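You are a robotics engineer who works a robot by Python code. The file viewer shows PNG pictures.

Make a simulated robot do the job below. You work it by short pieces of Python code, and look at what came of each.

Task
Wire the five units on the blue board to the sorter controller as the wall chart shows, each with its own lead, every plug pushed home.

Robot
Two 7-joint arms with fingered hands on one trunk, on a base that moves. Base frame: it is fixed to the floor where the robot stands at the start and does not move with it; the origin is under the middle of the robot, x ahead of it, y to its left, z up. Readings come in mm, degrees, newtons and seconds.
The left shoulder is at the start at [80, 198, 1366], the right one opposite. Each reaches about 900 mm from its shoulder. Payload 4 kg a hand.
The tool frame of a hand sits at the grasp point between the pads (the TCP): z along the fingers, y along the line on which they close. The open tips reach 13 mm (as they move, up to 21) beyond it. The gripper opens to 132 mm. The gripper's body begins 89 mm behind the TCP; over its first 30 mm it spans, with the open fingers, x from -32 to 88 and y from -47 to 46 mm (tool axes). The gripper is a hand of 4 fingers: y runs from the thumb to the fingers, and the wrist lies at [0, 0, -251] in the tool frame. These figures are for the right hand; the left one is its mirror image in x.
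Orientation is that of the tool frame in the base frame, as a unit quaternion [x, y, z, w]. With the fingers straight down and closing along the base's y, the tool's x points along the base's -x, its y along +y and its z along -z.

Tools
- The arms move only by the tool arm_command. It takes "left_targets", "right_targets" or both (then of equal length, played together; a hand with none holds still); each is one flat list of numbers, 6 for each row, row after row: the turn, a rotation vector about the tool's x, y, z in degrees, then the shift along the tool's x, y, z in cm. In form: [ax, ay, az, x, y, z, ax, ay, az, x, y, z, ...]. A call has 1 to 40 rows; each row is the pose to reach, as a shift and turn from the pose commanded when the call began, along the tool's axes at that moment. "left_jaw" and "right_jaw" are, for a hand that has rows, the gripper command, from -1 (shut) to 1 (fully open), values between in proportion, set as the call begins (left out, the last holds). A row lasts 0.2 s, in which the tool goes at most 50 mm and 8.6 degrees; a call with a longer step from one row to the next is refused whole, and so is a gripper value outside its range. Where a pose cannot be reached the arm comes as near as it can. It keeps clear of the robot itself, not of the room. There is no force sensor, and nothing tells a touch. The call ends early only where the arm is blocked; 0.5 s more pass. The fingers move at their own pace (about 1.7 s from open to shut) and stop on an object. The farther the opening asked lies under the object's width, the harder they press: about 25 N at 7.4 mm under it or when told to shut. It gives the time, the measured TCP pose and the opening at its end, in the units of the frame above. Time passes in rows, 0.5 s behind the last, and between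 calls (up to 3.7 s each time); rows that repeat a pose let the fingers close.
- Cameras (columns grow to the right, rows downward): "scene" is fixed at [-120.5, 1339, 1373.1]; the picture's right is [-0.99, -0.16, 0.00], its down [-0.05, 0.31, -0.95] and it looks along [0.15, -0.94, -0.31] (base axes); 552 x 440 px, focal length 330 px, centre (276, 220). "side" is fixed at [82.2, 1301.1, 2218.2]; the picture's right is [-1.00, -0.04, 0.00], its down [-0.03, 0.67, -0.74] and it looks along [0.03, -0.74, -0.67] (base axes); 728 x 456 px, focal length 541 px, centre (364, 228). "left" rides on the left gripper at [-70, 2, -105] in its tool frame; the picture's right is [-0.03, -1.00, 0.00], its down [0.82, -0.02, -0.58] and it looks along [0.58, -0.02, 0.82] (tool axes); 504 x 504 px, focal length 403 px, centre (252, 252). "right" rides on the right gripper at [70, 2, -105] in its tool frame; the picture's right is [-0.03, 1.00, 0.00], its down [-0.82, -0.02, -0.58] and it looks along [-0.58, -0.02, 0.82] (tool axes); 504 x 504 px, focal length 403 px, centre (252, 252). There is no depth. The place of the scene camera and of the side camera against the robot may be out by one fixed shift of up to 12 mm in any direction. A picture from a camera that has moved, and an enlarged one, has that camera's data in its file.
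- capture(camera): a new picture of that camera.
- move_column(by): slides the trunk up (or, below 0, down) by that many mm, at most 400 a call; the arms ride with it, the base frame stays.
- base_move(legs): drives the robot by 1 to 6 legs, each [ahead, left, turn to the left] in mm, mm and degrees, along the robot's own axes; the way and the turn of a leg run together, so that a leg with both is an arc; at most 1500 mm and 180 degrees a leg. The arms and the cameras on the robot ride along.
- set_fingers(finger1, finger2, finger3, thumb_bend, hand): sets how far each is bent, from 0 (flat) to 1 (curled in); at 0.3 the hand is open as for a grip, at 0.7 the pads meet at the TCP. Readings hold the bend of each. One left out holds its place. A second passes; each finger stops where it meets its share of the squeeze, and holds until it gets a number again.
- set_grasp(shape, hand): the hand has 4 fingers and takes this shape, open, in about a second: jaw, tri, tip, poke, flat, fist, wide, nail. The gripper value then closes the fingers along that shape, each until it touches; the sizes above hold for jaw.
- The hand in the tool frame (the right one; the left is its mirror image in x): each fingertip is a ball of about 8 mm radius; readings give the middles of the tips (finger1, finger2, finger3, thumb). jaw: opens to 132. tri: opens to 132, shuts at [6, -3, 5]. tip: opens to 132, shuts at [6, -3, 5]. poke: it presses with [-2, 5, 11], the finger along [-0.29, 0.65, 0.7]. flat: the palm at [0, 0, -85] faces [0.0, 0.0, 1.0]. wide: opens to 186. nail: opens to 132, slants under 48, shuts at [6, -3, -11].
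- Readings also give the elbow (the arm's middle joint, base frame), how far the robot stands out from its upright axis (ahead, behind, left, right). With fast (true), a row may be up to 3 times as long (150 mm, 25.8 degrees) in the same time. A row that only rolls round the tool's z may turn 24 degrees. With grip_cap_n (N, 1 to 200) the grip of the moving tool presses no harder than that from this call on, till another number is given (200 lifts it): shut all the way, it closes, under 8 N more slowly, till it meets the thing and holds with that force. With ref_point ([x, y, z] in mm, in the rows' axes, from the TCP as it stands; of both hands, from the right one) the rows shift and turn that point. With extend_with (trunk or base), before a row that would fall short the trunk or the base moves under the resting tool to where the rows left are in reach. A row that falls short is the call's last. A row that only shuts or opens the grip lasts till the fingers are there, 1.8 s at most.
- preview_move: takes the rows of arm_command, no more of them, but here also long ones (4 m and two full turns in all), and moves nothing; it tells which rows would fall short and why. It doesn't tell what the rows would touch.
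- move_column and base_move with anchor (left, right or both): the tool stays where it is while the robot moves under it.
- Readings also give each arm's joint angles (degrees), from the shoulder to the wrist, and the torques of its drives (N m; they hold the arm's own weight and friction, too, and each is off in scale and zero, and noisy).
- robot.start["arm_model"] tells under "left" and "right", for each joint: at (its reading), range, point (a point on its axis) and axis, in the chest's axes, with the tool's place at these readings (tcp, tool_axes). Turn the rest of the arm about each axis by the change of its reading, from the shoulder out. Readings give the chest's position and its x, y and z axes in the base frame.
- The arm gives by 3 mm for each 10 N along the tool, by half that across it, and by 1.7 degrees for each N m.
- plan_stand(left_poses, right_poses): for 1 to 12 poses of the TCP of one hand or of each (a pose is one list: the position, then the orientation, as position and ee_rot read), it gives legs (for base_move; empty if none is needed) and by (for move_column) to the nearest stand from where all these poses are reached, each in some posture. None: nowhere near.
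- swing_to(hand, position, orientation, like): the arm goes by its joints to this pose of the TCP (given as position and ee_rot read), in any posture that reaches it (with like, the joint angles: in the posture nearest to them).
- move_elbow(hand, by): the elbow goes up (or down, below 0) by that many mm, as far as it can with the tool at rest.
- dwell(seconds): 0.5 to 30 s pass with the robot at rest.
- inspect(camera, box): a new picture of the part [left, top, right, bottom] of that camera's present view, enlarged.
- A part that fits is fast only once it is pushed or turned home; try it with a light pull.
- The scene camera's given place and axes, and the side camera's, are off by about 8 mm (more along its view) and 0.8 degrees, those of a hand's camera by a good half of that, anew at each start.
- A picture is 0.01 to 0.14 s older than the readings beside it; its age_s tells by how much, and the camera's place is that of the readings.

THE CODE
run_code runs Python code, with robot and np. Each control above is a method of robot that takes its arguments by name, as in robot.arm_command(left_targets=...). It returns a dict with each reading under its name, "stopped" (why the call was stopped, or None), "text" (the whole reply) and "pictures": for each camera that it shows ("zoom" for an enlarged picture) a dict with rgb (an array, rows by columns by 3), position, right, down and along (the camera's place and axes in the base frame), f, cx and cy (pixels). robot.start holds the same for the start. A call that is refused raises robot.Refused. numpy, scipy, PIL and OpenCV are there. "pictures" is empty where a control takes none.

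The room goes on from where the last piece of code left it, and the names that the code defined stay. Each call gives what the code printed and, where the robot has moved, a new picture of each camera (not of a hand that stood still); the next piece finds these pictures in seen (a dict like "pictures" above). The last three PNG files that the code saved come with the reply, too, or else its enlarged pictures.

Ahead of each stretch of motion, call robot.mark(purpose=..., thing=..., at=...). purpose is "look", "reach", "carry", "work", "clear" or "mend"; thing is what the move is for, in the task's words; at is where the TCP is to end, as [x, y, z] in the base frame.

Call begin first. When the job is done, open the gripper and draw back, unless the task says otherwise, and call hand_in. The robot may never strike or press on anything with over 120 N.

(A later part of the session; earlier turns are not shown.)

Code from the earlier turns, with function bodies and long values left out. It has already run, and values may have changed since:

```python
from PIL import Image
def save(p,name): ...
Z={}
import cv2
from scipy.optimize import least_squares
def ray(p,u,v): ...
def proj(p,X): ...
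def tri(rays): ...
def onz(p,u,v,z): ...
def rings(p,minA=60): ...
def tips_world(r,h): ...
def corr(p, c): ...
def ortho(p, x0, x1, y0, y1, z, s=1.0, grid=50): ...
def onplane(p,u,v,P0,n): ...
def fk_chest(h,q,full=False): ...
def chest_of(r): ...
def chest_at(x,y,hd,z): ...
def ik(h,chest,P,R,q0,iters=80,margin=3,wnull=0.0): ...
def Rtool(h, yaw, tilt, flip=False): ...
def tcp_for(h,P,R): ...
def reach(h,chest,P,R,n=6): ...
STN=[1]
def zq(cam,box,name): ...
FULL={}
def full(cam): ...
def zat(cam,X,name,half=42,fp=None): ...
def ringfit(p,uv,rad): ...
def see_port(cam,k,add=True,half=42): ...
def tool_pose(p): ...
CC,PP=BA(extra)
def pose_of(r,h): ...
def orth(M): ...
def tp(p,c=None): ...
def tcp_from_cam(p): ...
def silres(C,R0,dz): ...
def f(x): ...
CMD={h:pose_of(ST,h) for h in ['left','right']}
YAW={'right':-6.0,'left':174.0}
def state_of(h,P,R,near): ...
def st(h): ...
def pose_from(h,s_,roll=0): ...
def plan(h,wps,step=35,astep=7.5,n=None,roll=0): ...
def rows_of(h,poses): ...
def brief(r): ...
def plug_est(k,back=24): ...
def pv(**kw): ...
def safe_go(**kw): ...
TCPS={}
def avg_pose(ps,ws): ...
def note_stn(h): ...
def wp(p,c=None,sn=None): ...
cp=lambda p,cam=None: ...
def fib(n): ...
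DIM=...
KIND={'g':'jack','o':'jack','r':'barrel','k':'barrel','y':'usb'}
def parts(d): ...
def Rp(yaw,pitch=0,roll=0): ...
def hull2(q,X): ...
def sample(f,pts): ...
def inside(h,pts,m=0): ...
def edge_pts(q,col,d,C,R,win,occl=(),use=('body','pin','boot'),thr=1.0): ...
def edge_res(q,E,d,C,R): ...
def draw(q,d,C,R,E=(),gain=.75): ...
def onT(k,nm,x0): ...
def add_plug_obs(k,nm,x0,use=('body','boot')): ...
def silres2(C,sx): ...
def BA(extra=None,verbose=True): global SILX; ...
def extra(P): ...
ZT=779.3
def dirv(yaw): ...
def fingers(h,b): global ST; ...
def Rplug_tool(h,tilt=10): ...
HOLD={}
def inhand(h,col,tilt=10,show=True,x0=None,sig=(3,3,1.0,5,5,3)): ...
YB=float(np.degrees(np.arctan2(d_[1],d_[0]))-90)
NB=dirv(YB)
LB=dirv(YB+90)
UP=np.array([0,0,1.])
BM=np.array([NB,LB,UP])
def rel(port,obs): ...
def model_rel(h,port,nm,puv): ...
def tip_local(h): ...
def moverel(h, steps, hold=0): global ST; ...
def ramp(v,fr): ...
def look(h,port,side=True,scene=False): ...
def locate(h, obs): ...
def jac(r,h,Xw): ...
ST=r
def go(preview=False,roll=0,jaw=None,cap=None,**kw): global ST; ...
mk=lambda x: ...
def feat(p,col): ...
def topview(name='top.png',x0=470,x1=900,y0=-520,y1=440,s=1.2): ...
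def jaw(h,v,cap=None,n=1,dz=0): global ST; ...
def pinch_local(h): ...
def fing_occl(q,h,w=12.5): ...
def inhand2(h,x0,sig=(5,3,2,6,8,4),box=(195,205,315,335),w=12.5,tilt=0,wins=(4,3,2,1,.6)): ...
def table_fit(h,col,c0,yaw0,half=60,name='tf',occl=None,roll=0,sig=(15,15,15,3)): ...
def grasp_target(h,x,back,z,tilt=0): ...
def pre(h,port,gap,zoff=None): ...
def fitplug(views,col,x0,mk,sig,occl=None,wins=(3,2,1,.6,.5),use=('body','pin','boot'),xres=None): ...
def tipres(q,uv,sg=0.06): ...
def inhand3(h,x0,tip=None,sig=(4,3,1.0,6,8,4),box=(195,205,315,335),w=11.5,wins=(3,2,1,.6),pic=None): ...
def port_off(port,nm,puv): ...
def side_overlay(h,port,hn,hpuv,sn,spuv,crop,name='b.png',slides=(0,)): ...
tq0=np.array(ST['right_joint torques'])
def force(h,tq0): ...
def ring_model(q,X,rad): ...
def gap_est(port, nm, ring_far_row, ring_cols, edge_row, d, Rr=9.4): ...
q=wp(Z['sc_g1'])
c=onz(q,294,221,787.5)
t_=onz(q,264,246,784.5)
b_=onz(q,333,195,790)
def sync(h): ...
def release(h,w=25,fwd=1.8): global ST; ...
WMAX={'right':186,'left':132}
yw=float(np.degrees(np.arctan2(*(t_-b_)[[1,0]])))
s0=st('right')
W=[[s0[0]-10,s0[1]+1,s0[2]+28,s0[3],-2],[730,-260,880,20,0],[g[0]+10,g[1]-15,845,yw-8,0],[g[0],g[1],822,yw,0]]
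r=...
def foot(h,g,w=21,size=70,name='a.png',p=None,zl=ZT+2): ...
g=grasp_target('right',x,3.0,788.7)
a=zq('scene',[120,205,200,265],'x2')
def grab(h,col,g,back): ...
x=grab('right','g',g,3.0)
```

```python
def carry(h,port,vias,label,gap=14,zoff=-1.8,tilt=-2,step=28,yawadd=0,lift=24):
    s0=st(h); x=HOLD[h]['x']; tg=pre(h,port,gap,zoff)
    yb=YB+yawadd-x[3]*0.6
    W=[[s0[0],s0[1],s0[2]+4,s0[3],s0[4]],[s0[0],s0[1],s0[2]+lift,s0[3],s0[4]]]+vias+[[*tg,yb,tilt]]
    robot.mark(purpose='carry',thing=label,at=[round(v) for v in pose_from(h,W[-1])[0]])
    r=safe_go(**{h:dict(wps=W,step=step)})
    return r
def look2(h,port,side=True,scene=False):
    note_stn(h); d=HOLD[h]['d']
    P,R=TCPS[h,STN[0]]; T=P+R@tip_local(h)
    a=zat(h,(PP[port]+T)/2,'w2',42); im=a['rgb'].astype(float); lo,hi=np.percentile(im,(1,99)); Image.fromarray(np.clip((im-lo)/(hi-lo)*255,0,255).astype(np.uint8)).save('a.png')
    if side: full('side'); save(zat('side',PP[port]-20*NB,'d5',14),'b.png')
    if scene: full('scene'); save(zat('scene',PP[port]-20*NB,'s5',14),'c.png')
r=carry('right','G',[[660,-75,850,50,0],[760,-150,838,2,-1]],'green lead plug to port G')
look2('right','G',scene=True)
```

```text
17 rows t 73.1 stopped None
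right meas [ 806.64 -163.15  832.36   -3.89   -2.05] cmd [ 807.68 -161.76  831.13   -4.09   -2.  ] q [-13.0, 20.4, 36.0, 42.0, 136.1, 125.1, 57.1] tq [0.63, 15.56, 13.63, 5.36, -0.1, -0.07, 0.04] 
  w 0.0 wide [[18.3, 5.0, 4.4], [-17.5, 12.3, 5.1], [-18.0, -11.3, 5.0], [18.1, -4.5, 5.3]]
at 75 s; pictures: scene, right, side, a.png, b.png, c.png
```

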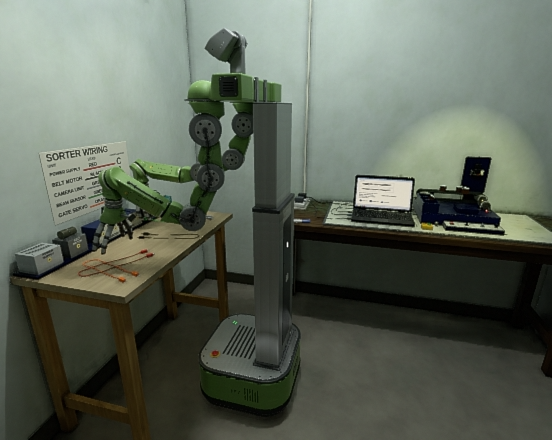

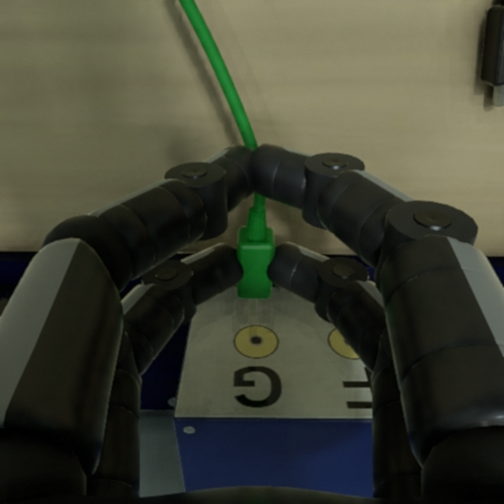

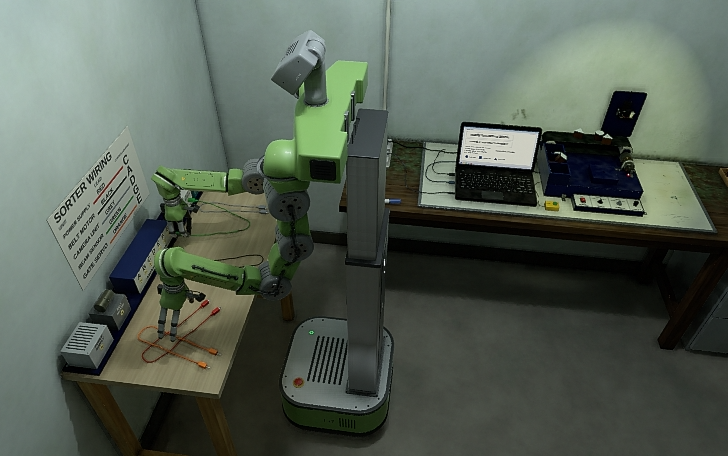

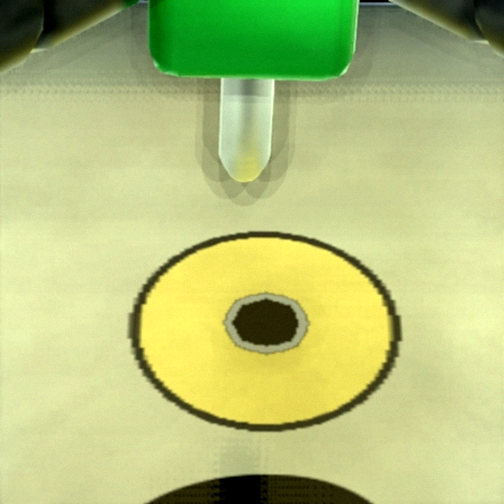

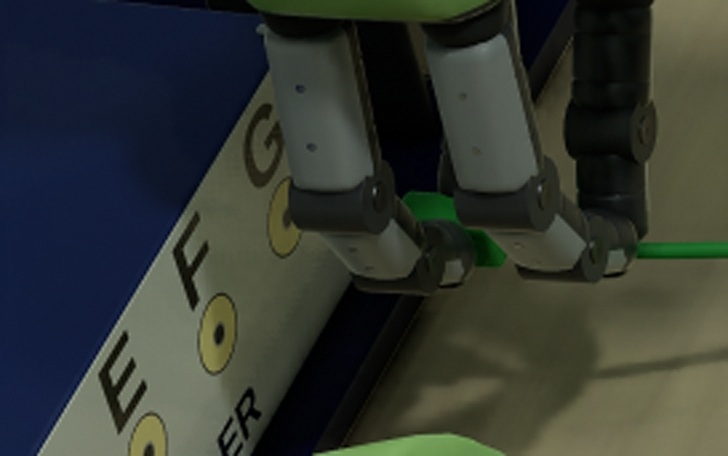

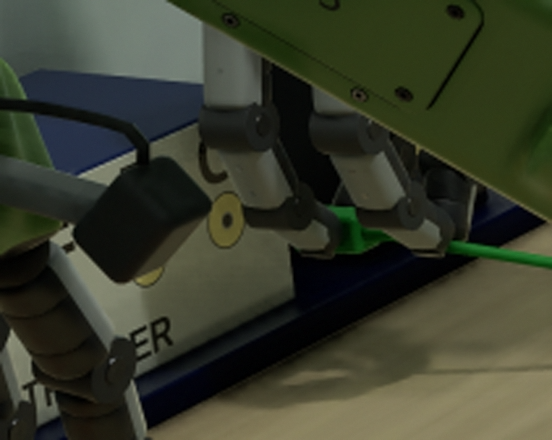

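```python
def ring3d(port,nm,Rin=9.0,start=None):
    p=Z[nm]; q=wp(p); im=p['rgb'].astype(np.float32); f=cv2.GaussianBlur((im[...,0]+im[...,1])/2-im[...,2]*.7,(0,0),.8)
    X=PP[port].copy()
    if start is not None: X=X+port_off(port,nm,start)*-1
    a=np.linspace(0,2*np.pi,120,endpoint=False); D=np.cos(a)[:,None]*LB+np.sin(a)[:,None]*UP
    hsv=cv2.cvtColor(p['rgb'],cv2.COLOR_RGB2HSV)
    for win in (2.5,1.5,.7,.4):
        t=np.arange(-win,win,.02); pts=proj(q,(X+(Rin+t)[None,:,None]*D[:,None]).reshape(-1,3)).reshape(len(a),len(t),2)
        v=sample(f,pts); g=-np.gradient(v,axis=1); j=g.argmax(1); gm=g.max(1); uv=pts[np.arange(len(a)),j]
        inn=proj(q,X+(Rin+t[j]-.7)[:,None]*D); H=sample(hsv.astype(np.float32),inn[None])[0]
        ok=(gm>0.35*np.percentile(gm,75))&(H[:,0]>19)&(H[:,0]<36)&(H[:,1]>70)&(uv.min(1)>2)&(uv.max(1)<502)
        rays=np.array([ray(q,*u)[1] for u in uv[ok]]); o=q['position']
        def res(X_):
            Pn=o+rays*(((X_-o)@NB)/(rays@NB))[:,None]; return np.r_[(np.linalg.norm(Pn-X_,axis=1)-Rin)/.05,(X_-PP[port])/5]
        s_=least_squares(res,X,loss='cauchy',f_scale=max(1.5,win*4)); X=s_.x
    print('ring n',ok.sum(),'err',np.median(abs(res(X)[:-3])*.05).round(3),'centre px',proj(q,X),'vs map (N,L,U)',BM@(X-PP[port])); return X
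def tip_rel(h,port,X,nm='w2'):
    P,R=TCPS[h,Z[nm]['stn']]; H=HOLD[h]; T=P+R@tip_local(h); ax=BM@(R@H['R'][:,0]); e=BM@(T-X)
    ang=np.array([np.degrees(np.arctan2(ax[1],ax[0])),np.degrees(np.arcsin(ax[2])),np.degrees(np.arcsin((R@H['R'][:,1])[2]))])
    print('tip rel (N,L,U)',e,'yaw,pitch,roll',ang); return e,ang
def side_overlay(h,port,X,sn,ref,crop,name='b.png',slides=(0,),hn='w2'):
    P,R=TCPS[h,Z[hn]['stn']]; H=HOLD[h]; C=P+R@H['C']+PP[port]-X; Rr=R@H['R']
    q=wp(Z[sn]); q['position']=q['position']+(port_off(ref[0],sn,ref[1]) if ref else 0)
    vd=C-wp(Z[hn])['position']; vd/=np.linalg.norm(vd)
    x0,y0,x1,y1=crop; k=3
    q2=dict(q); q2['rgb']=cv2.resize(q['rgb'][y0:y1,x0:x1],None,fx=k,fy=k,interpolation=cv2.INTER_CUBIC); q2.update(f=q['f']*k,cx=(q['cx']-x0)*k,cy=(q['cy']-y0)*k)
    Image.fromarray(np.vstack([draw(q2,H['d'],C+vd*s_,Rr,gain=.6) for s_ in slides])).save(name)
x=inhand3('right',HOLD['right']['x'],tip=('w2',(245,182)),sig=(4,3,1.5,6,8,4))
X=ring3d('G','w2',start=(266,323)); e,ang=tip_rel('right','G',X); model_rel('right','G','w2',(266,323))
side_overlay('right','G',X,'d5',('F',(218,333.5)),(330,170,570,290))
side_overlay('right','G',X,'s5',('G',(226,219.5)),(230,170,430,280),name='c.png')
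```

```text
n 60 med err 0.08 x [ 1.83  0.66 -3.29 -2.97  0.55  2.51] sd [0.41 0.04 0.55 0.11 0.48 0.69] xres [0.18 0.37]
ring n 120 err 0.037 centre px [265.3  326.87] vs map (N,L,U) [-0.36  0.18 -1.08]
tip rel (N,L,U) [-15.98  -1.6   -0.22] yaw,pitch,roll [-1.22 -1.44  2.02]
model tip rel port [-15.44  -1.64  -0.37] yaw -1.2 pitch -1.4 roll 2.0 off [ 0.9  -0.22  0.93]
at 75 s; pictures: ih.png, b.png, c.png
```

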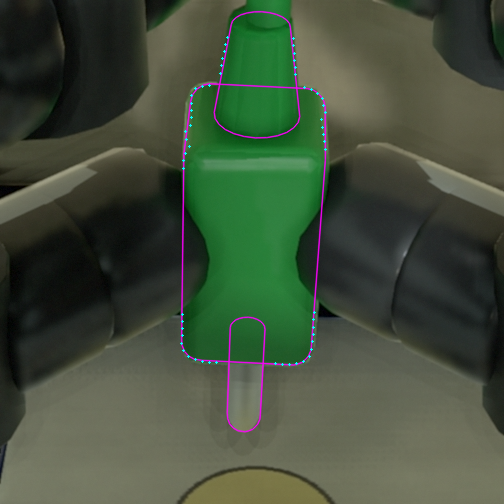

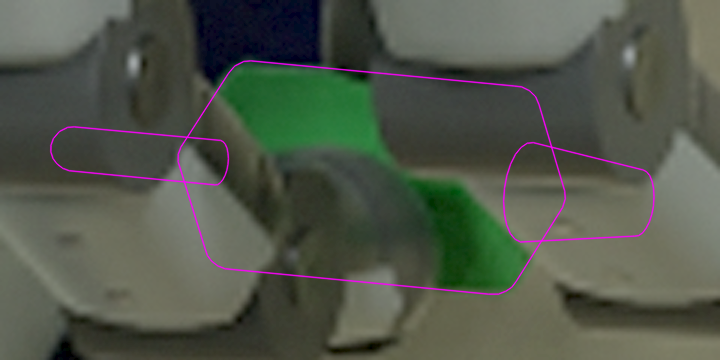

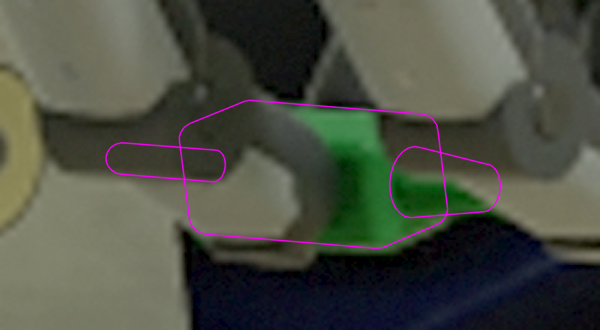

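```python
def approach(h,port,e,ang,label,stand=4.6,pitchmax=6):
    robot.mark(purpose='work',thing=label,at=[round(v) for v in CMD[h][0]+(-e[0]+HOLD[h]['d']['pl'])*NB])
    v=(-e[0]-stand,-e[1],-e[2],-ang[0],-np.clip(ang[1],-12,pitchmax),0 if 'pr' in HOLD[h]['d'] else -ang[2])
    n=max(3,int(np.ceil(max(abs(np.array(v[3:])).max()/3,np.linalg.norm(v[:3])/6))))
    fr=[(i+1)/n for i in range(n)]; fr=[1-(1-f)**1.4 for f in fr]
    return moverel(h,ramp(v,fr))
def recheck(h,port,side=False):
    look2(h,port,side=side)
    H=HOLD[h]; P,R=TCPS[h,STN[0]]
    X=ring3d(port,'w2'); e,ang=tip_rel(h,port,X)
    q=wp(Z['w2']); im=np.array(Image.open('a.png')); q['rgb']=im
    im=draw(q,H['d'],P+R@H['C'],R@H['R'],gain=1); cv2.polylines(im,[np.round(ring_model(q,X,9)*8-4).astype(np.int32)],True,(0,0,255),1,cv2.LINE_AA,3)
    Image.fromarray(im).save('a.png'); return X,e,ang
r=approach('right','G',np.array([-15.8,-1.6,-0.45]),ang,'green lead plug into port G')
X,e,ang=recheck('right','G')
```

```text
t 75.5 stopped None meas-cmd (N,L,U) [-1.27 -1.    1.41] tips [[-17.5, 12.3, 5.1], [-18.0, -11.3, 5.0]] tq [0.83, 16.28, 13.54, 5.03, -0.02, -0.01, 0.09]
ring n 112 err 0.032 centre px [255.19 290.53] vs map (N,L,U) [0.49 0.82 0.29]
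tip rel (N,L,U) [-5.99 -0.   -1.02] yaw,pitch,roll [-0.4  -0.12  2.34]
at 76 s; pictures: scene, right, side, a.png
```

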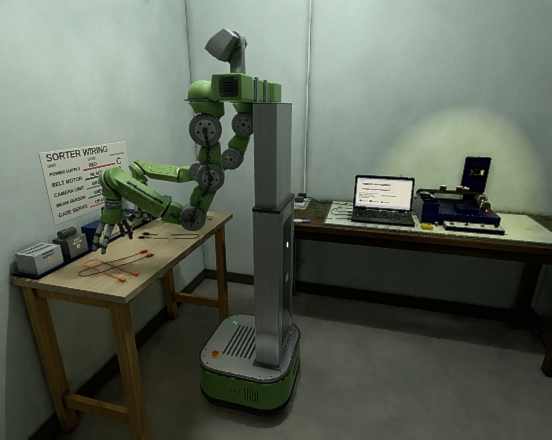

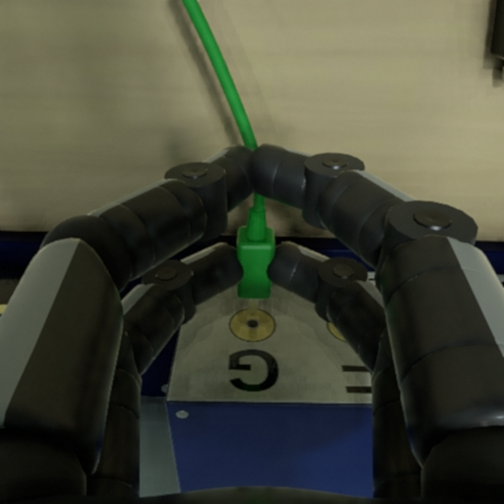

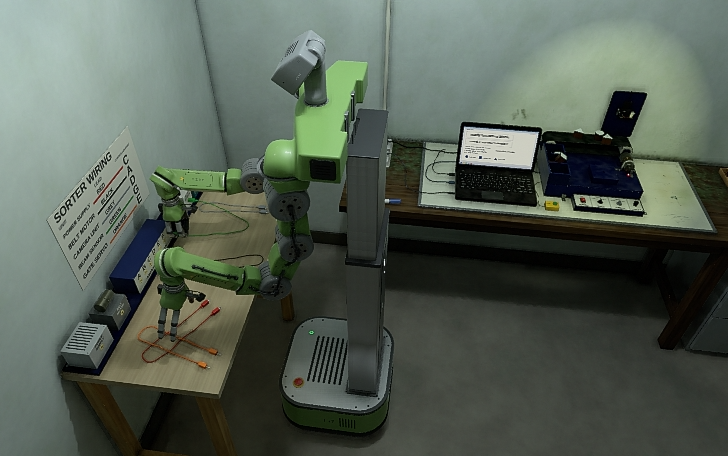

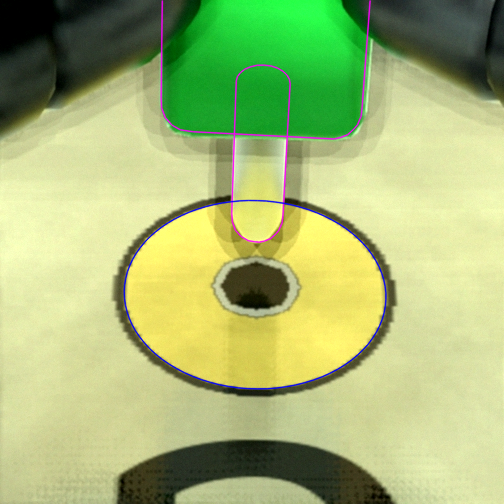

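```python
X,e,ang=recheck('right','G',side=True)
side_overlay('right','G',X,'d5',('F',(218,333.5)),(290,170,530,290))
```

```text
ring n 112 err 0.038 centre px [255.15 290.48] vs map (N,L,U) [0.51 0.81 0.26]
tip rel (N,L,U) [-6.01  0.   -1.  ] yaw,pitch,roll [-0.4  -0.12  2.34]
at 76 s; pictures: a.png, b.png
```

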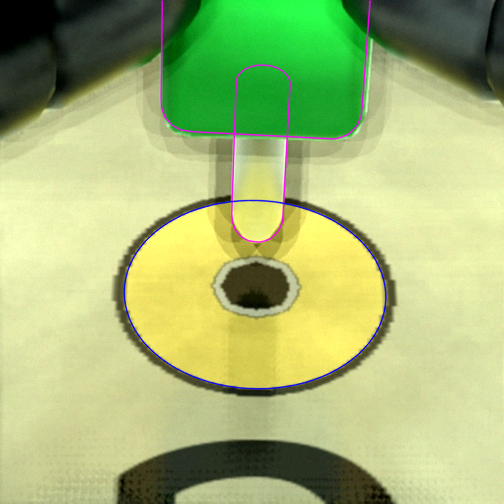

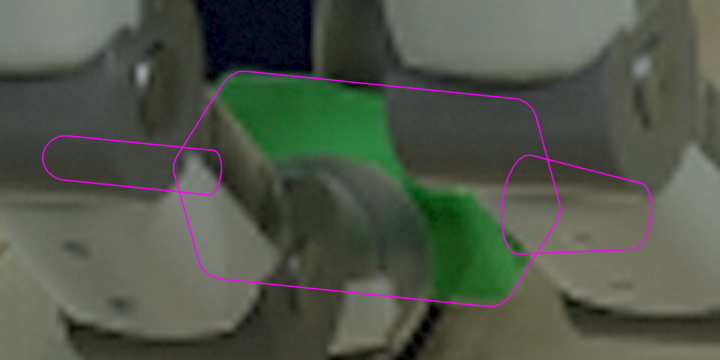

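```python
from scipy.optimize import brentq
def gap_now(h,port,save_as='a.png',refit=True):
    note_stn(h); H=HOLD[h]; d=H['d']
    if refit: inhand3(h,H['x'],sig=(6,3,.4,6,1.5,4),wins=(5,3,2,1,.6))
    a=zat(h,PP[port]-3*NB,'w2',42); X=ring3d(port,'w2'); q=wp(a); P,R=TCPS[h,STN[0]]
    row=proj(q,parts(d)['body']@(R@H['R']).T+P+R@H['C'])[:,1].max(); Rb=Rp(YB)
    gp=brentq(lambda g_:proj(q,parts(d)['body']@Rb.T+X-NB*(g_+d['L']/2))[:,1].max()-row,-10,30)
    print('GAP',round(gp,2)); tip_rel(h,port,X)
    im=a['rgb'].astype(float); lo,hi=np.percentile(im,(1,99)); q['rgb']=np.clip((im-lo)/(hi-lo)*255,0,255).astype(np.uint8)
    im=draw(q,d,P+R@H['C'],R@H['R'],gain=.9); cv2.polylines(im,[np.round(ring_model(q,X,9)*8-4).astype(np.int32)],True,(0,0,255),1,cv2.LINE_AA,3)
    Image.fromarray(im).save(save_as); return gp
def insert(h,port,e,half=6.5,over=4.6):
    global tq0
    tq0=np.array(ST[h+'_joint torques']); d=HOLD[h]['d']; free=-e[0]-d.get('pr',0)
    n1=free+half; k=int(np.ceil((n1-1.5)/2.6))
    r=moverel(h,[(1.2,-e[1],-e[2])]+[(1.2+(n1-1.2)*(i+1)/k,-e[1],-e[2]) for i in range(k)])
    F=force(h,tq0); gp=gap_now(h,port)
    if F[0]>7 or gp>d['pl']-half+2.8: print('HALT'); return gp
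    n2=gp+over; k=int(np.ceil(n2/2.4))
    r=moverel(h,[(n2*(i+1)/k,0,0) for i in range(k)]); F=force(h,tq0); return gap_now(h,port)
gp=insert('right','G',e+[0,0,-.1])
```

```text
t 77.0 stopped None meas-cmd (N,L,U) [-1.56  0.44  0.14] tips [[-17.5, 12.3, 5.1], [-18.0, -11.3, 5.0]] tq [1.7, 17.54, 14.38, 5.76, -0.15, -0.48, 0.02]
force by hand (N,L,U) [ 2.39 -0.05  0.31]
n 63 med err 0.09 x [ 1.87  0.58 -3.2  -3.14  2.71  2.15] sd [0.26 0.05 0.33 0.25 1.17 0.72] xres []
ring n 82 err 0.03 centre px [271.8  286.79] vs map (N,L,U) [ 0.12  1.29 -0.3 ]
GAP 6.8
tip rel (N,L,U) [4.87 0.21 0.6 ] yaw,pitch,roll [-0.57  1.88  1.95]
t 78.4 stopped None meas-cmd (N,L,U) [-7.12  1.73  0.02] tips [[-17.5, 12.3, 5.1], [-18.0, -11.3, 5.0]] tq [1.78, 22.51, 16.58, 7.25, -0.16, -2.4, 0.04]
force by hand (N,L,U) [13.37  2.19 -3.03]
n 65 med err 0.06 x [ 1.17  0.39 -3.06 -3.45  4.    1.12] sd [0.26 0.06 0.33 0.24 1.21 0.8 ] xres []
ring n 43 err 0.032 centre px [283.37 276.49] vs map (N,L,U) [-0.6   2.1  -0.66]
GAP 0.18
tip rel (N,L,U) [11.09  0.09  1.53] yaw,pitch,roll [-0.66  3.19  1.13]
at 78 s; pictures: scene, right, side, ih.png, a.png
```

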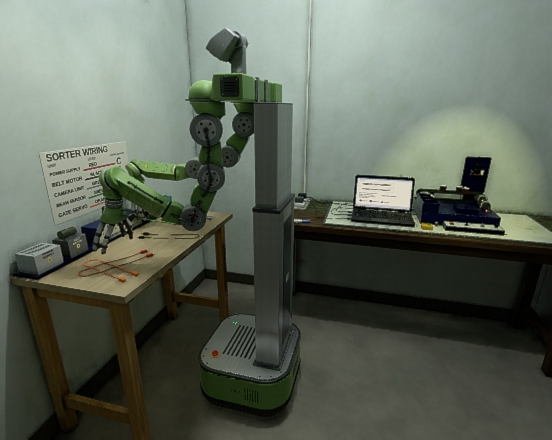

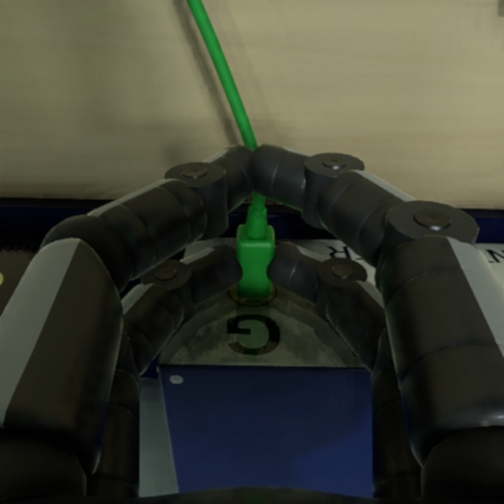

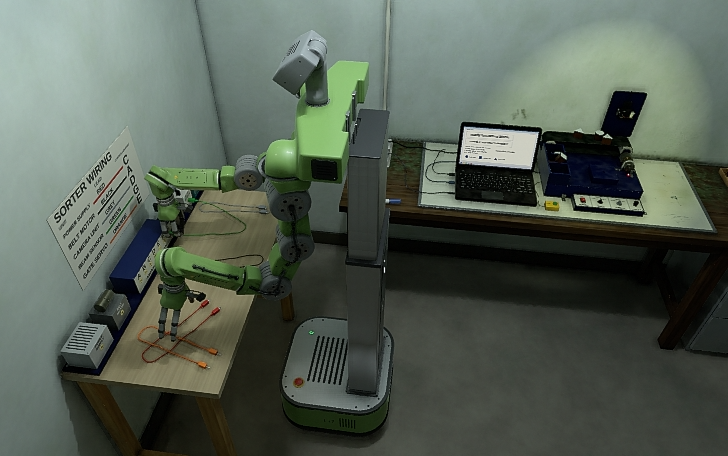

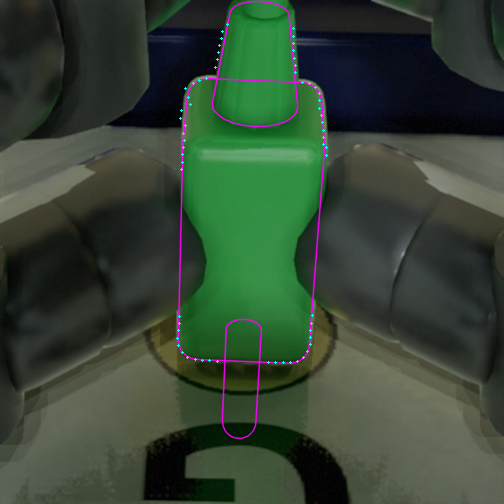

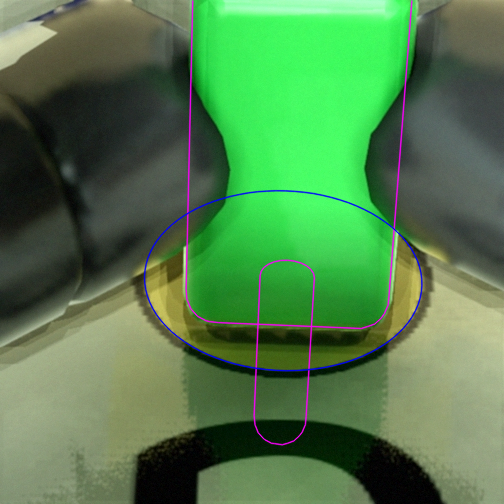

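```python
def pull(h,port,F0,target=4.0,c=0.37):
    n=(F0+target)*c
    r=moverel(h,[(-n*f,0,0) for f in(.4,.75,1)]); F=force(h,tq0); gp=gap_now(h,port); return F,gp
F,gp=pull('right','G',13.4)
```

```text
t 79.8 stopped None meas-cmd (N,L,U) [-0.4  -0.61  1.51] tips [[-17.5, 12.3, 5.1], [-18.0, -11.3, 5.0]] tq [0.28, 15.88, 13.51, 5.27, 0.0, 0.6, 0.03]
force by hand (N,L,U) [-3.52 -0.49  2.9 ]
n 64 med err 0.07 x [ 1.88  0.49 -3.19 -3.3   3.92  0.72] sd [0.28 0.06 0.33 0.25 1.24 0.88] xres []
ring n 47 err 0.037 centre px [263.93 293.39] vs map (N,L,U) [0.12 0.8  0.33]
GAP 0.09
tip rel (N,L,U) [11.14  0.02  1.7 ] yaw,pitch,roll [-0.33  3.41  0.58]
at 80 s; pictures: scene, side, ih.png, a.png
```

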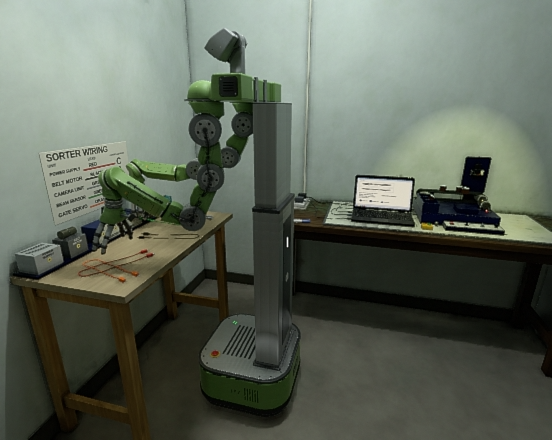

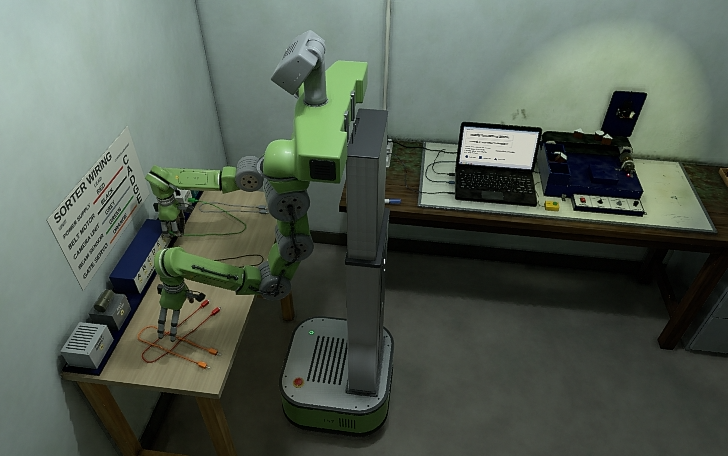

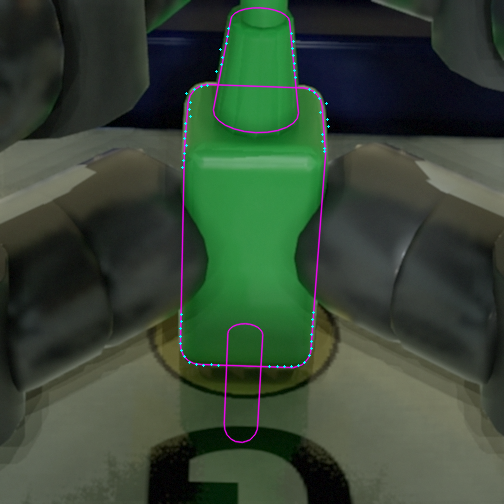

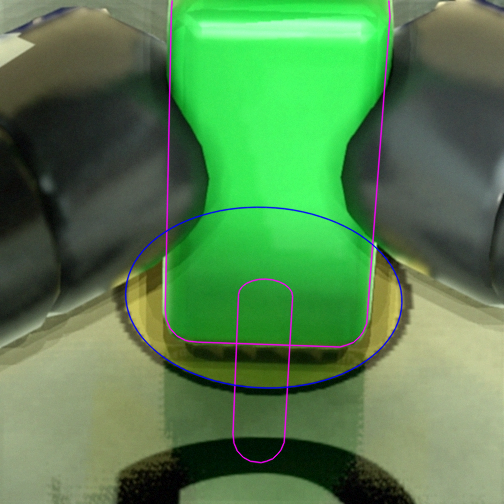

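```python
robot.mark(purpose='clear',thing='green lead plug in port G',at=[700,-320,890])
r=release('right',fwd=1.3)
c,yw=plug_est('o2',back=25); print(c,yw); g=c-4*dirv(yw)
s0=st('right'); print(st('left'))
WR=[[s0[0]-10,s0[1]+1,s0[2]+28,s0[3],0],[760,-230,890,-6,0],[700,-320,895,-6,0]]
for WL in ([[650,330,860,354+90,4],[g[0],g[1],822,yw+360,0]],):
    pv(left=WL,right=WR)
print(ST['text'][ST['text'].find('trunk travel'):])
```

```text
t 81.0 w 24.5 [[18.2, 19.9, 4.8], [-18.2, 21.4, 6.1], [-17.9, -20.8, 4.9], [17.7, -19.5, 5.4]] tq [0.64, 16.65, 13.8, 5.15, -0.09, 0.08, 0.07]
[594.79 370.66 788.3 ] 158.52805309497643
[700. 265. 880. 354.  10.]
24 rows | OK
trunk travel left (down, up): [-709.0, 131.0]
robot x, y, heading: [212.1, -21.4, -6.0]
stands out: [671.0, 275.0, 417.0, 278.0]
chest position: [219.0, -20.0, 1303.2]
chest axes: [[0.9946, -0.1039, -0.0026], [0.1039, 0.9946, -0.0007], [0.0027, 0.0004, 1.0]]
at 81 s; pictures: scene, right, side
```

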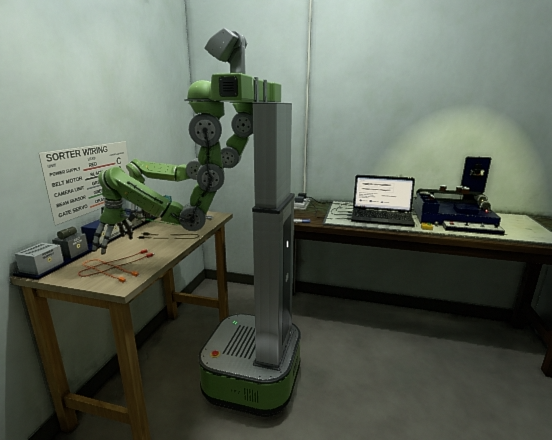

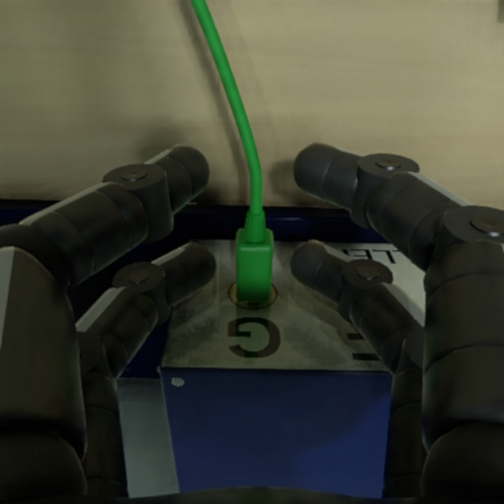

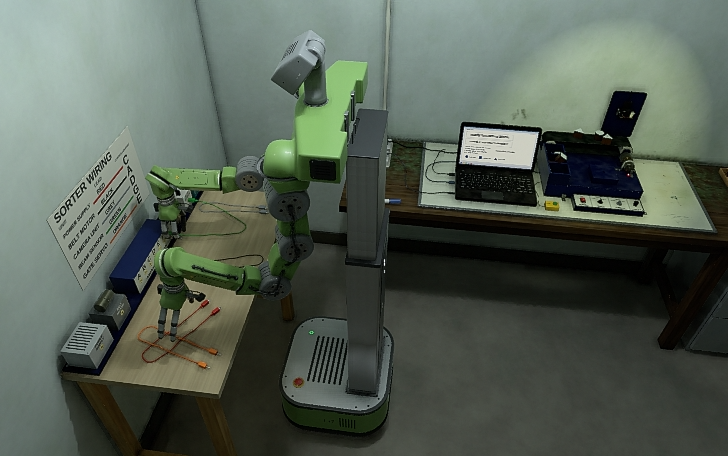

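```python
def pvchain(**kw):
    args={}; N=max(len(v) for v in kw.values())
    for h,W in kw.items():
        W=list(W)+[W[-1]]*(N-len(W)); args[h+'_targets']=rows_of(h,[pose_from(h,np.array(w,float)) for w in W])
    r=robot.preview_move(**args); print([l for l in r['text'].split('\n') if 'fingertips' not in l])
WL=[[650,330,860,354+90,4],[g[0],g[1],822,yw+360,0]]
eE=PP['E']-NB*18
pvchain(left=WL+[[g[0],g[1],789,yw+360,0],[620,340,880,480,0],[700,150,880,410,0],[780,-60,840,360,0],[*eE[:2],832,354.4,-5]],right=WR)
robot.mark(purpose='reach',thing='orange lead plug',at=[round(v) for v in pose_from('left',WL[-1])[0]])
r=safe_go(left=WL,right=WR,jaw={'left':-1+2*26/132})
note_stn('left'); note_stn('right'); x=table_fit('left','o',c,yw)
```

```text
['every row is in reach']
24 rows t 86.4 stopped None
left meas [598.55 366.35 821.95 518.57  -0.16] cmd [598.51 369.2  822.   518.53   0.  ] q [39.0, 1.6, 7.4, 107.8, 110.6, 159.0, 145.9] tq [1.11, 8.43, 8.77, 6.07, -0.09, 0.03, 0.03] 
  w 25.9 jaw [[-18.1, 21.1, 5.4], [17.9, 20.5, 5.0], [17.9, -19.9, 4.6], [-17.6, -21.5, 5.8]]
right meas [ 697.98 -317.83  895.36   -6.19   -0.12] cmd [ 700. -320.  895.   -6.    0.] q [6.9, -15.1, 71.4, 54.8, 123.1, 144.0, 26.3] tq [0.49, 10.04, 13.6, 4.66, -0.11, 0.04, 0.06] 
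  w 24.1 wide [[18.2, 19.9, 4.8], [-18.2, 21.4, 6.1], [-17.9, -20.8, 4.9], [17.7, -19.5, 5.4]]
n 102 med err 0.07 x [592.61 370.6  157.94   1.23] sd [0.09 0.06 0.17 0.76] xres []
at 86 s; pictures: scene, right, left, side, tf.png
```

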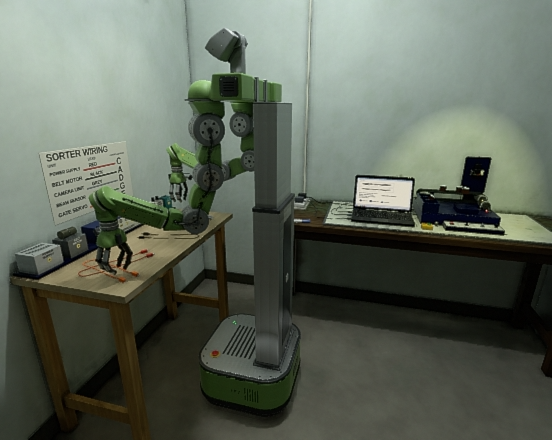

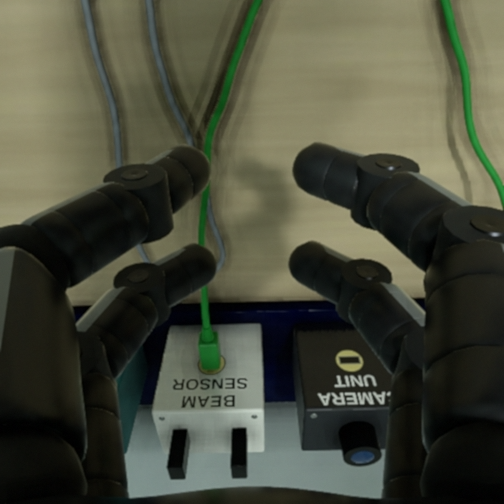

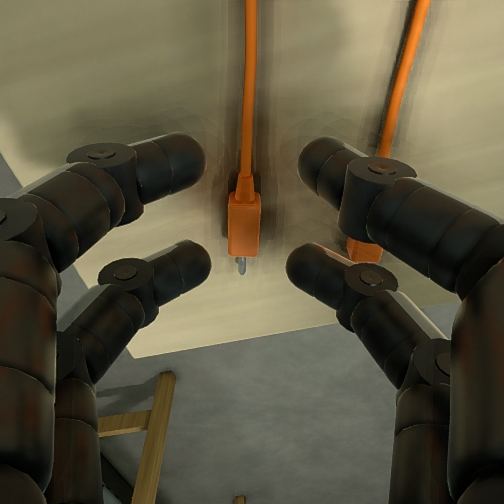

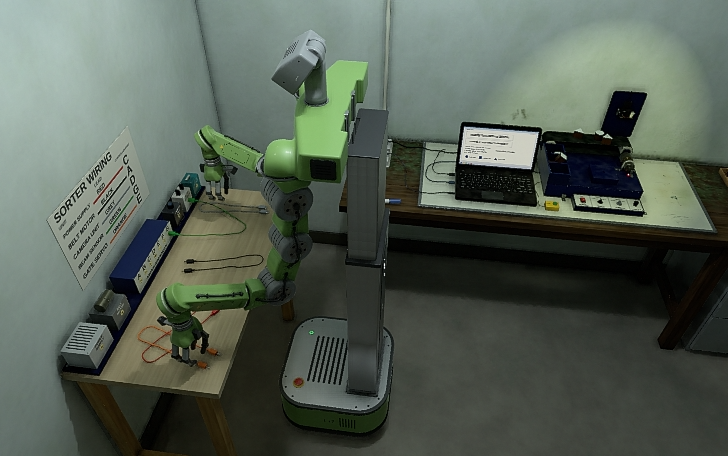

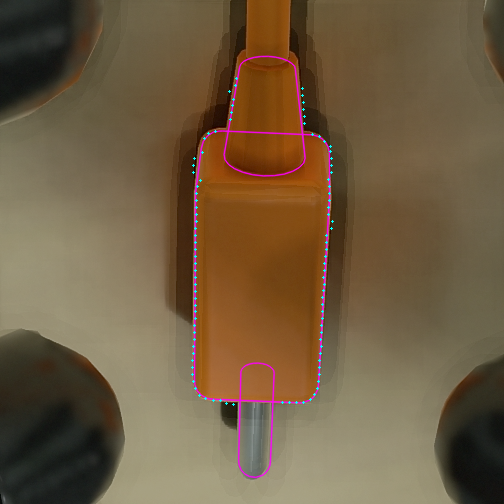

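```python
g=grasp_target('left',x,4.5,788.5); g[3]+=360
x=grab('left','o',g,4.5)
```

```text
target [597.18 371.57 788.5 ] cmd-meas [0.4  2.65 0.  ]
6 rows t 88.1 stopped None
left meas [597.64 371.62 789.78 517.99  -0.38] cmd [597.18 371.57 788.5  517.94   0.  ] q [39.6, 3.3, 0.6, 107.3, 123.4, 144.0, 157.5] tq [1.21, 8.77, 8.06, 6.0, 0.06, -0.01, 0.07] 
  w 25.9 jaw [[-18.1, 21.1, 5.4], [17.9, 20.5, 5.0], [17.9, -19.9, 4.6], [-17.6, -21.5, 5.8]]
t 89.6 [597.74 371.62 789.88 517.99  -0.38] w 0.3 [0.71, 0.68, 0.68, 0.7] [[-17.6, 5.3, 3.9], [17.9, 10.4, 5.1], [17.6, -12.1, 5.1], [-17.9, -4.5, 4.4]] tq [1.91, 8.47, 8.15, 6.17, 0.06, 0.11, 0.05]
n 69 med err 0.08 x [ 4.25  0.14 -2.6   0.5   1.64  1.98] sd [0.44 0.05 0.59 0.23 1.62 0.79] xres []
at 90 s; pictures: scene, left, side, ih.png
```

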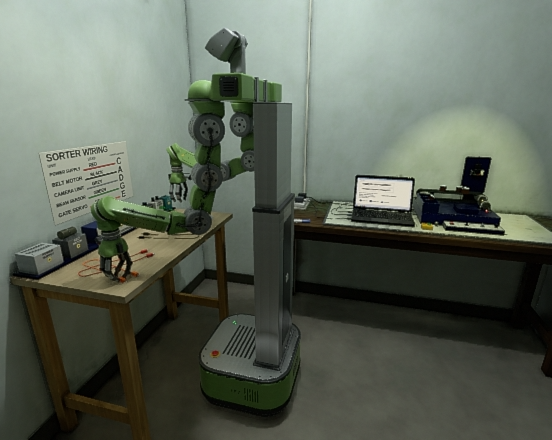

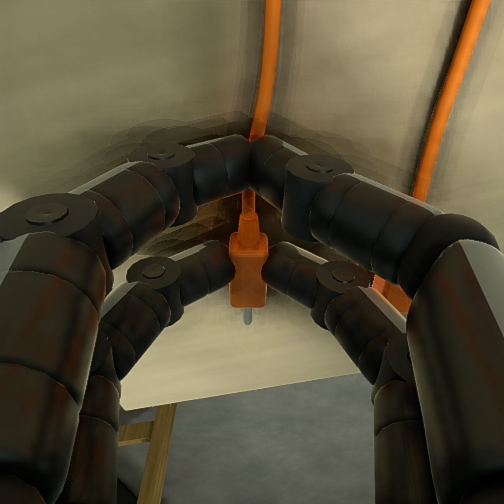

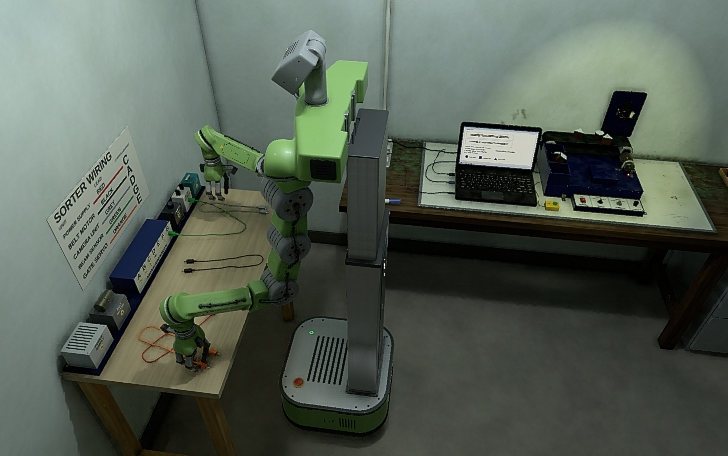

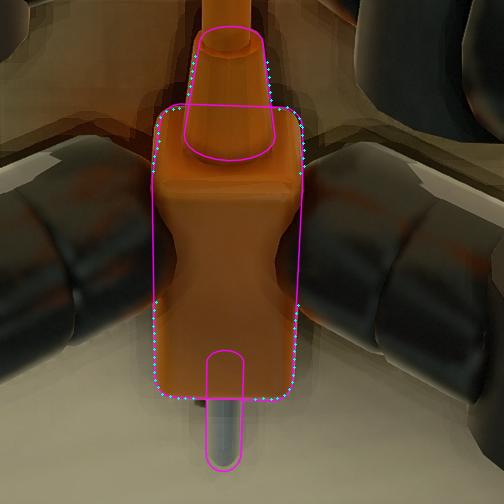

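```python
r=carry('left','E',[[665,325,885,470,0],[755,175,915,400,0],[785,-10,870,360,-1]],'orange lead plug to port E',yawadd=360,zoff=-2.2)
if r: look2('left','E',side=True,scene=False); topview('c.png')
```

```text
29 rows t 96.8 stopped None
left meas [813.24 -82.52 833.5  354.16  -1.6 ] cmd [812.87 -81.83 831.53 354.06  -2.  ] q [-21.1, 28.7, 24.3, 45.2, 137.7, 123.6, 68.4] tq [1.64, 17.14, 12.02, 5.94, -0.02, 0.11, 0.12] 
  w 0.2 jaw [[-17.9, 3.8, 3.9], [17.9, 10.4, 5.1], [17.6, -12.1, 5.1], [-18.9, -4.1, 4.2]]
at 97 s; pictures: scene, left, side, a.png, b.png, c.png
```

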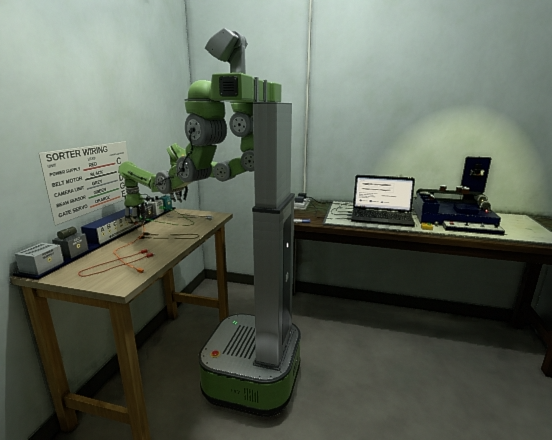

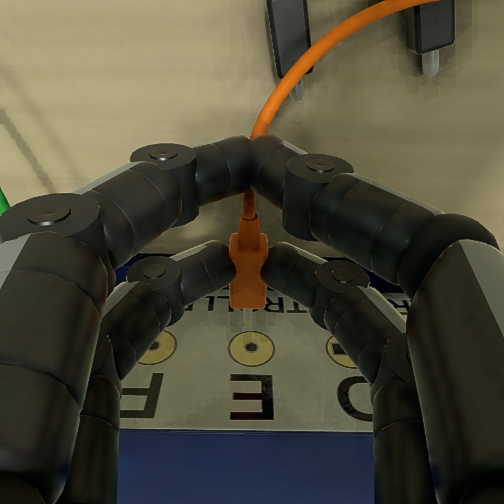

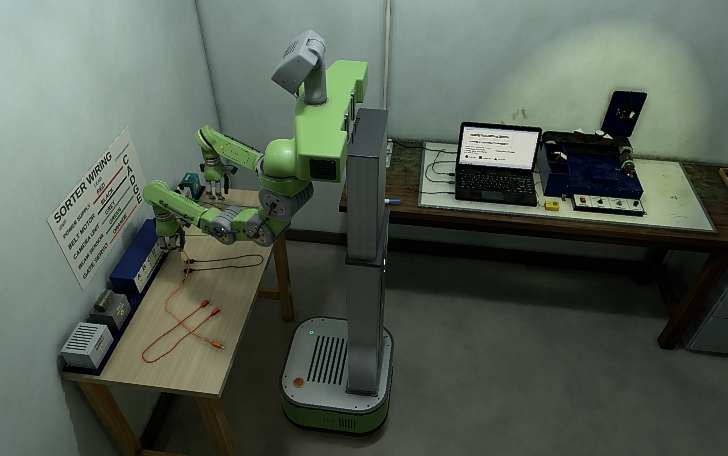

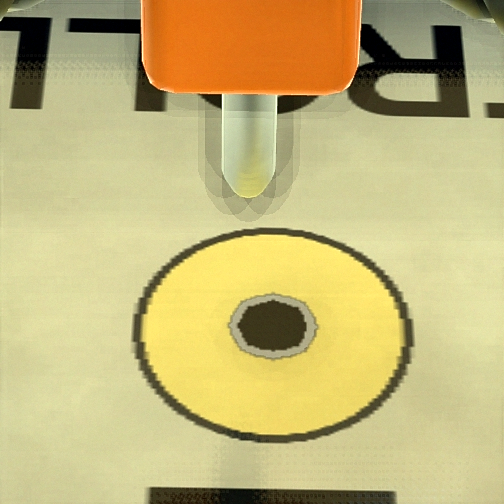

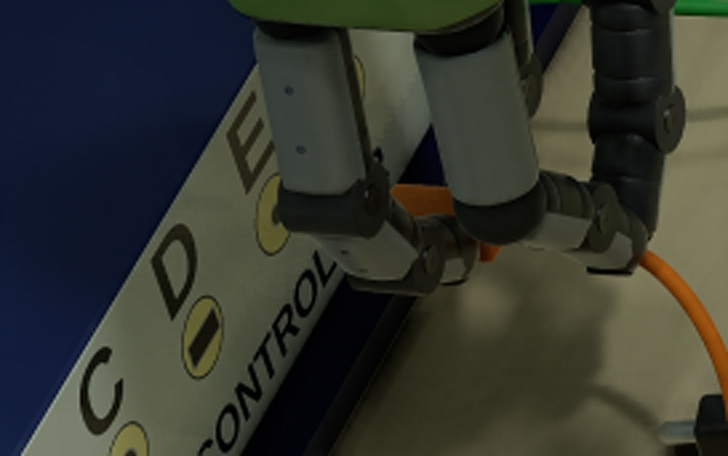

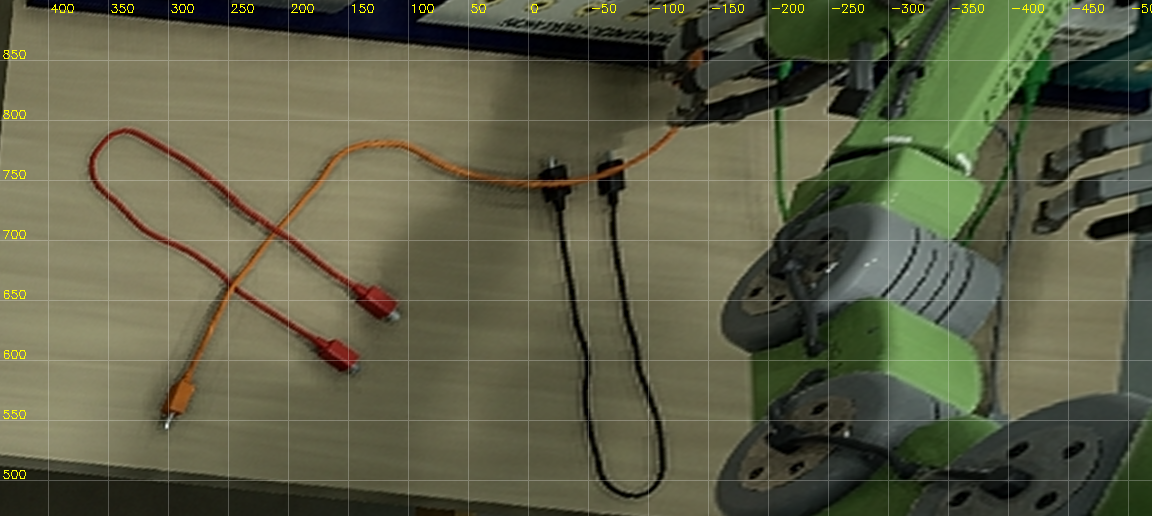

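```python
x=inhand3('left',HOLD['left']['x'],tip=('w2',(248.5,197)),sig=(4,3,1.5,6,8,4))
X=ring3d('E','w2',start=(273,330)); e,ang=tip_rel('left','E',X)
side_overlay('left','E',X,'d5',('D',(202.5,337)),(320,165,560,285))
```

```text
n 57 med err 0.09 x [ 3.69 -0.02 -1.16  0.65 -1.35  0.98] sd [0.41 0.04 0.52 0.12 0.47 0.68] xres [0.02 0.16]
ring n 120 err 0.039 centre px [273.16 330.29] vs map (N,L,U) [ 1.19  1.08 -0.39]
tip rel (N,L,U) [-17.17  -1.99   2.2 ] yaw,pitch,roll [ 0.45 -2.93  0.89]
at 97 s; pictures: ih.png, b.png
```

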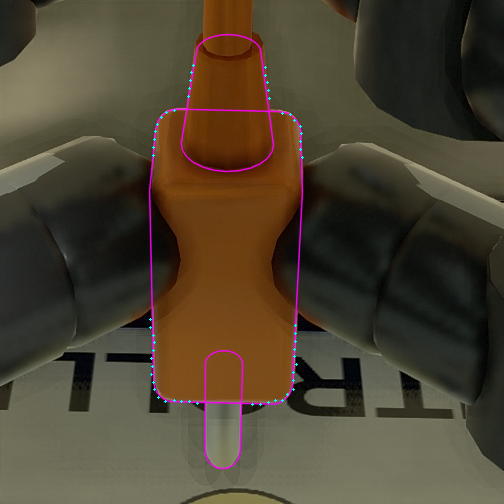

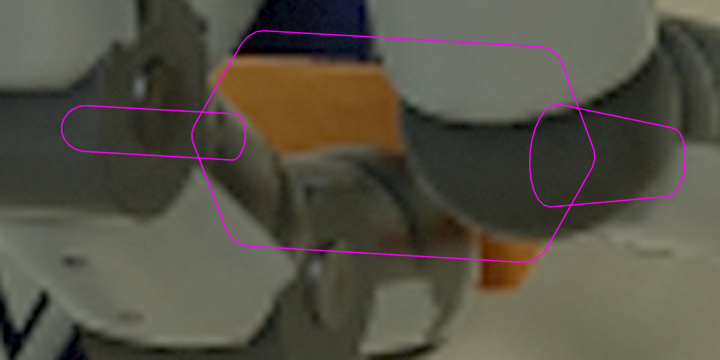

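```python
print([k for k in Z if k.startswith('IH')])
def waist(h,nm,pts):
    q=tp(Z[nm]); out=np.array([onplane(q,u,v,[pinch_local(h)[0],0,0],np.array([1.,0,0])) for u,v in pts]); print('waist',out); return out
ks=[k for k in Z if k.startswith('IH') and k[2:].isdigit()]
for k in ks[-12:]: print(k,Z[k]['cam'],end='; ')
waist('left',f'IH{STN[0]}',[(179,262),(273,262)])
kr=[k for k in ks if Z[k]['cam']=='right']
waist('right',kr[-1],[(207,252),(299,254)])
waist('right',kr[-1],[(196,268),(290,268)])
```

```text
['IH5', 'IH6', 'IH7', 'IH8', 'IHx', 'IHx2', 'IHx3', 'IH9', 'IH15', 'IH19', 'IH20', 'IH21', 'IH22', 'IH23', 'IH30', 'IH31', 'IH33', 'IH34', 'IH35', 'IH39', 'IH40']
IH19 right; IH20 right; IH21 right; IH22 right; IH23 right; IH30 right; IH31 right; IH33 right; IH34 right; IH35 right; IH39 left; IH40 left; waist [[18.    4.06  1.8 ]
 [18.   -3.98  2.07]]
waist [[-18.    -3.5    2.85]
 [-18.     4.94   2.32]]
waist [[-18.    -4.47   0.52]
 [-18.     4.06   0.29]]
at 97 s; pictures: none, as the robot has not moved
```

```python
x0=HOLD['left']['x'].copy(); x0[0]+=2; x0[2]=-3.6
x=inhand3('left',x0,tip=('w2',(248.5,197)),sig=(4,3,.05,6,8,4))
e,ang=tip_rel('left','E',X)
side_overlay('left','E',X,'d5',('D',(202.5,337)),(320,165,560,285))
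```

```text
n 60 med err 0.08 x [ 5.42  0.04 -3.59  0.48  0.45  0.62] sd [0.1  0.04 0.05 0.12 0.29 0.68] xres [ 0.24 -0.55]
tip rel (N,L,U) [-15.47  -2.01   0.5 ] yaw,pitch,roll [ 0.28 -1.13  0.53]
at 97 s; pictures: ih.png, b.png
```

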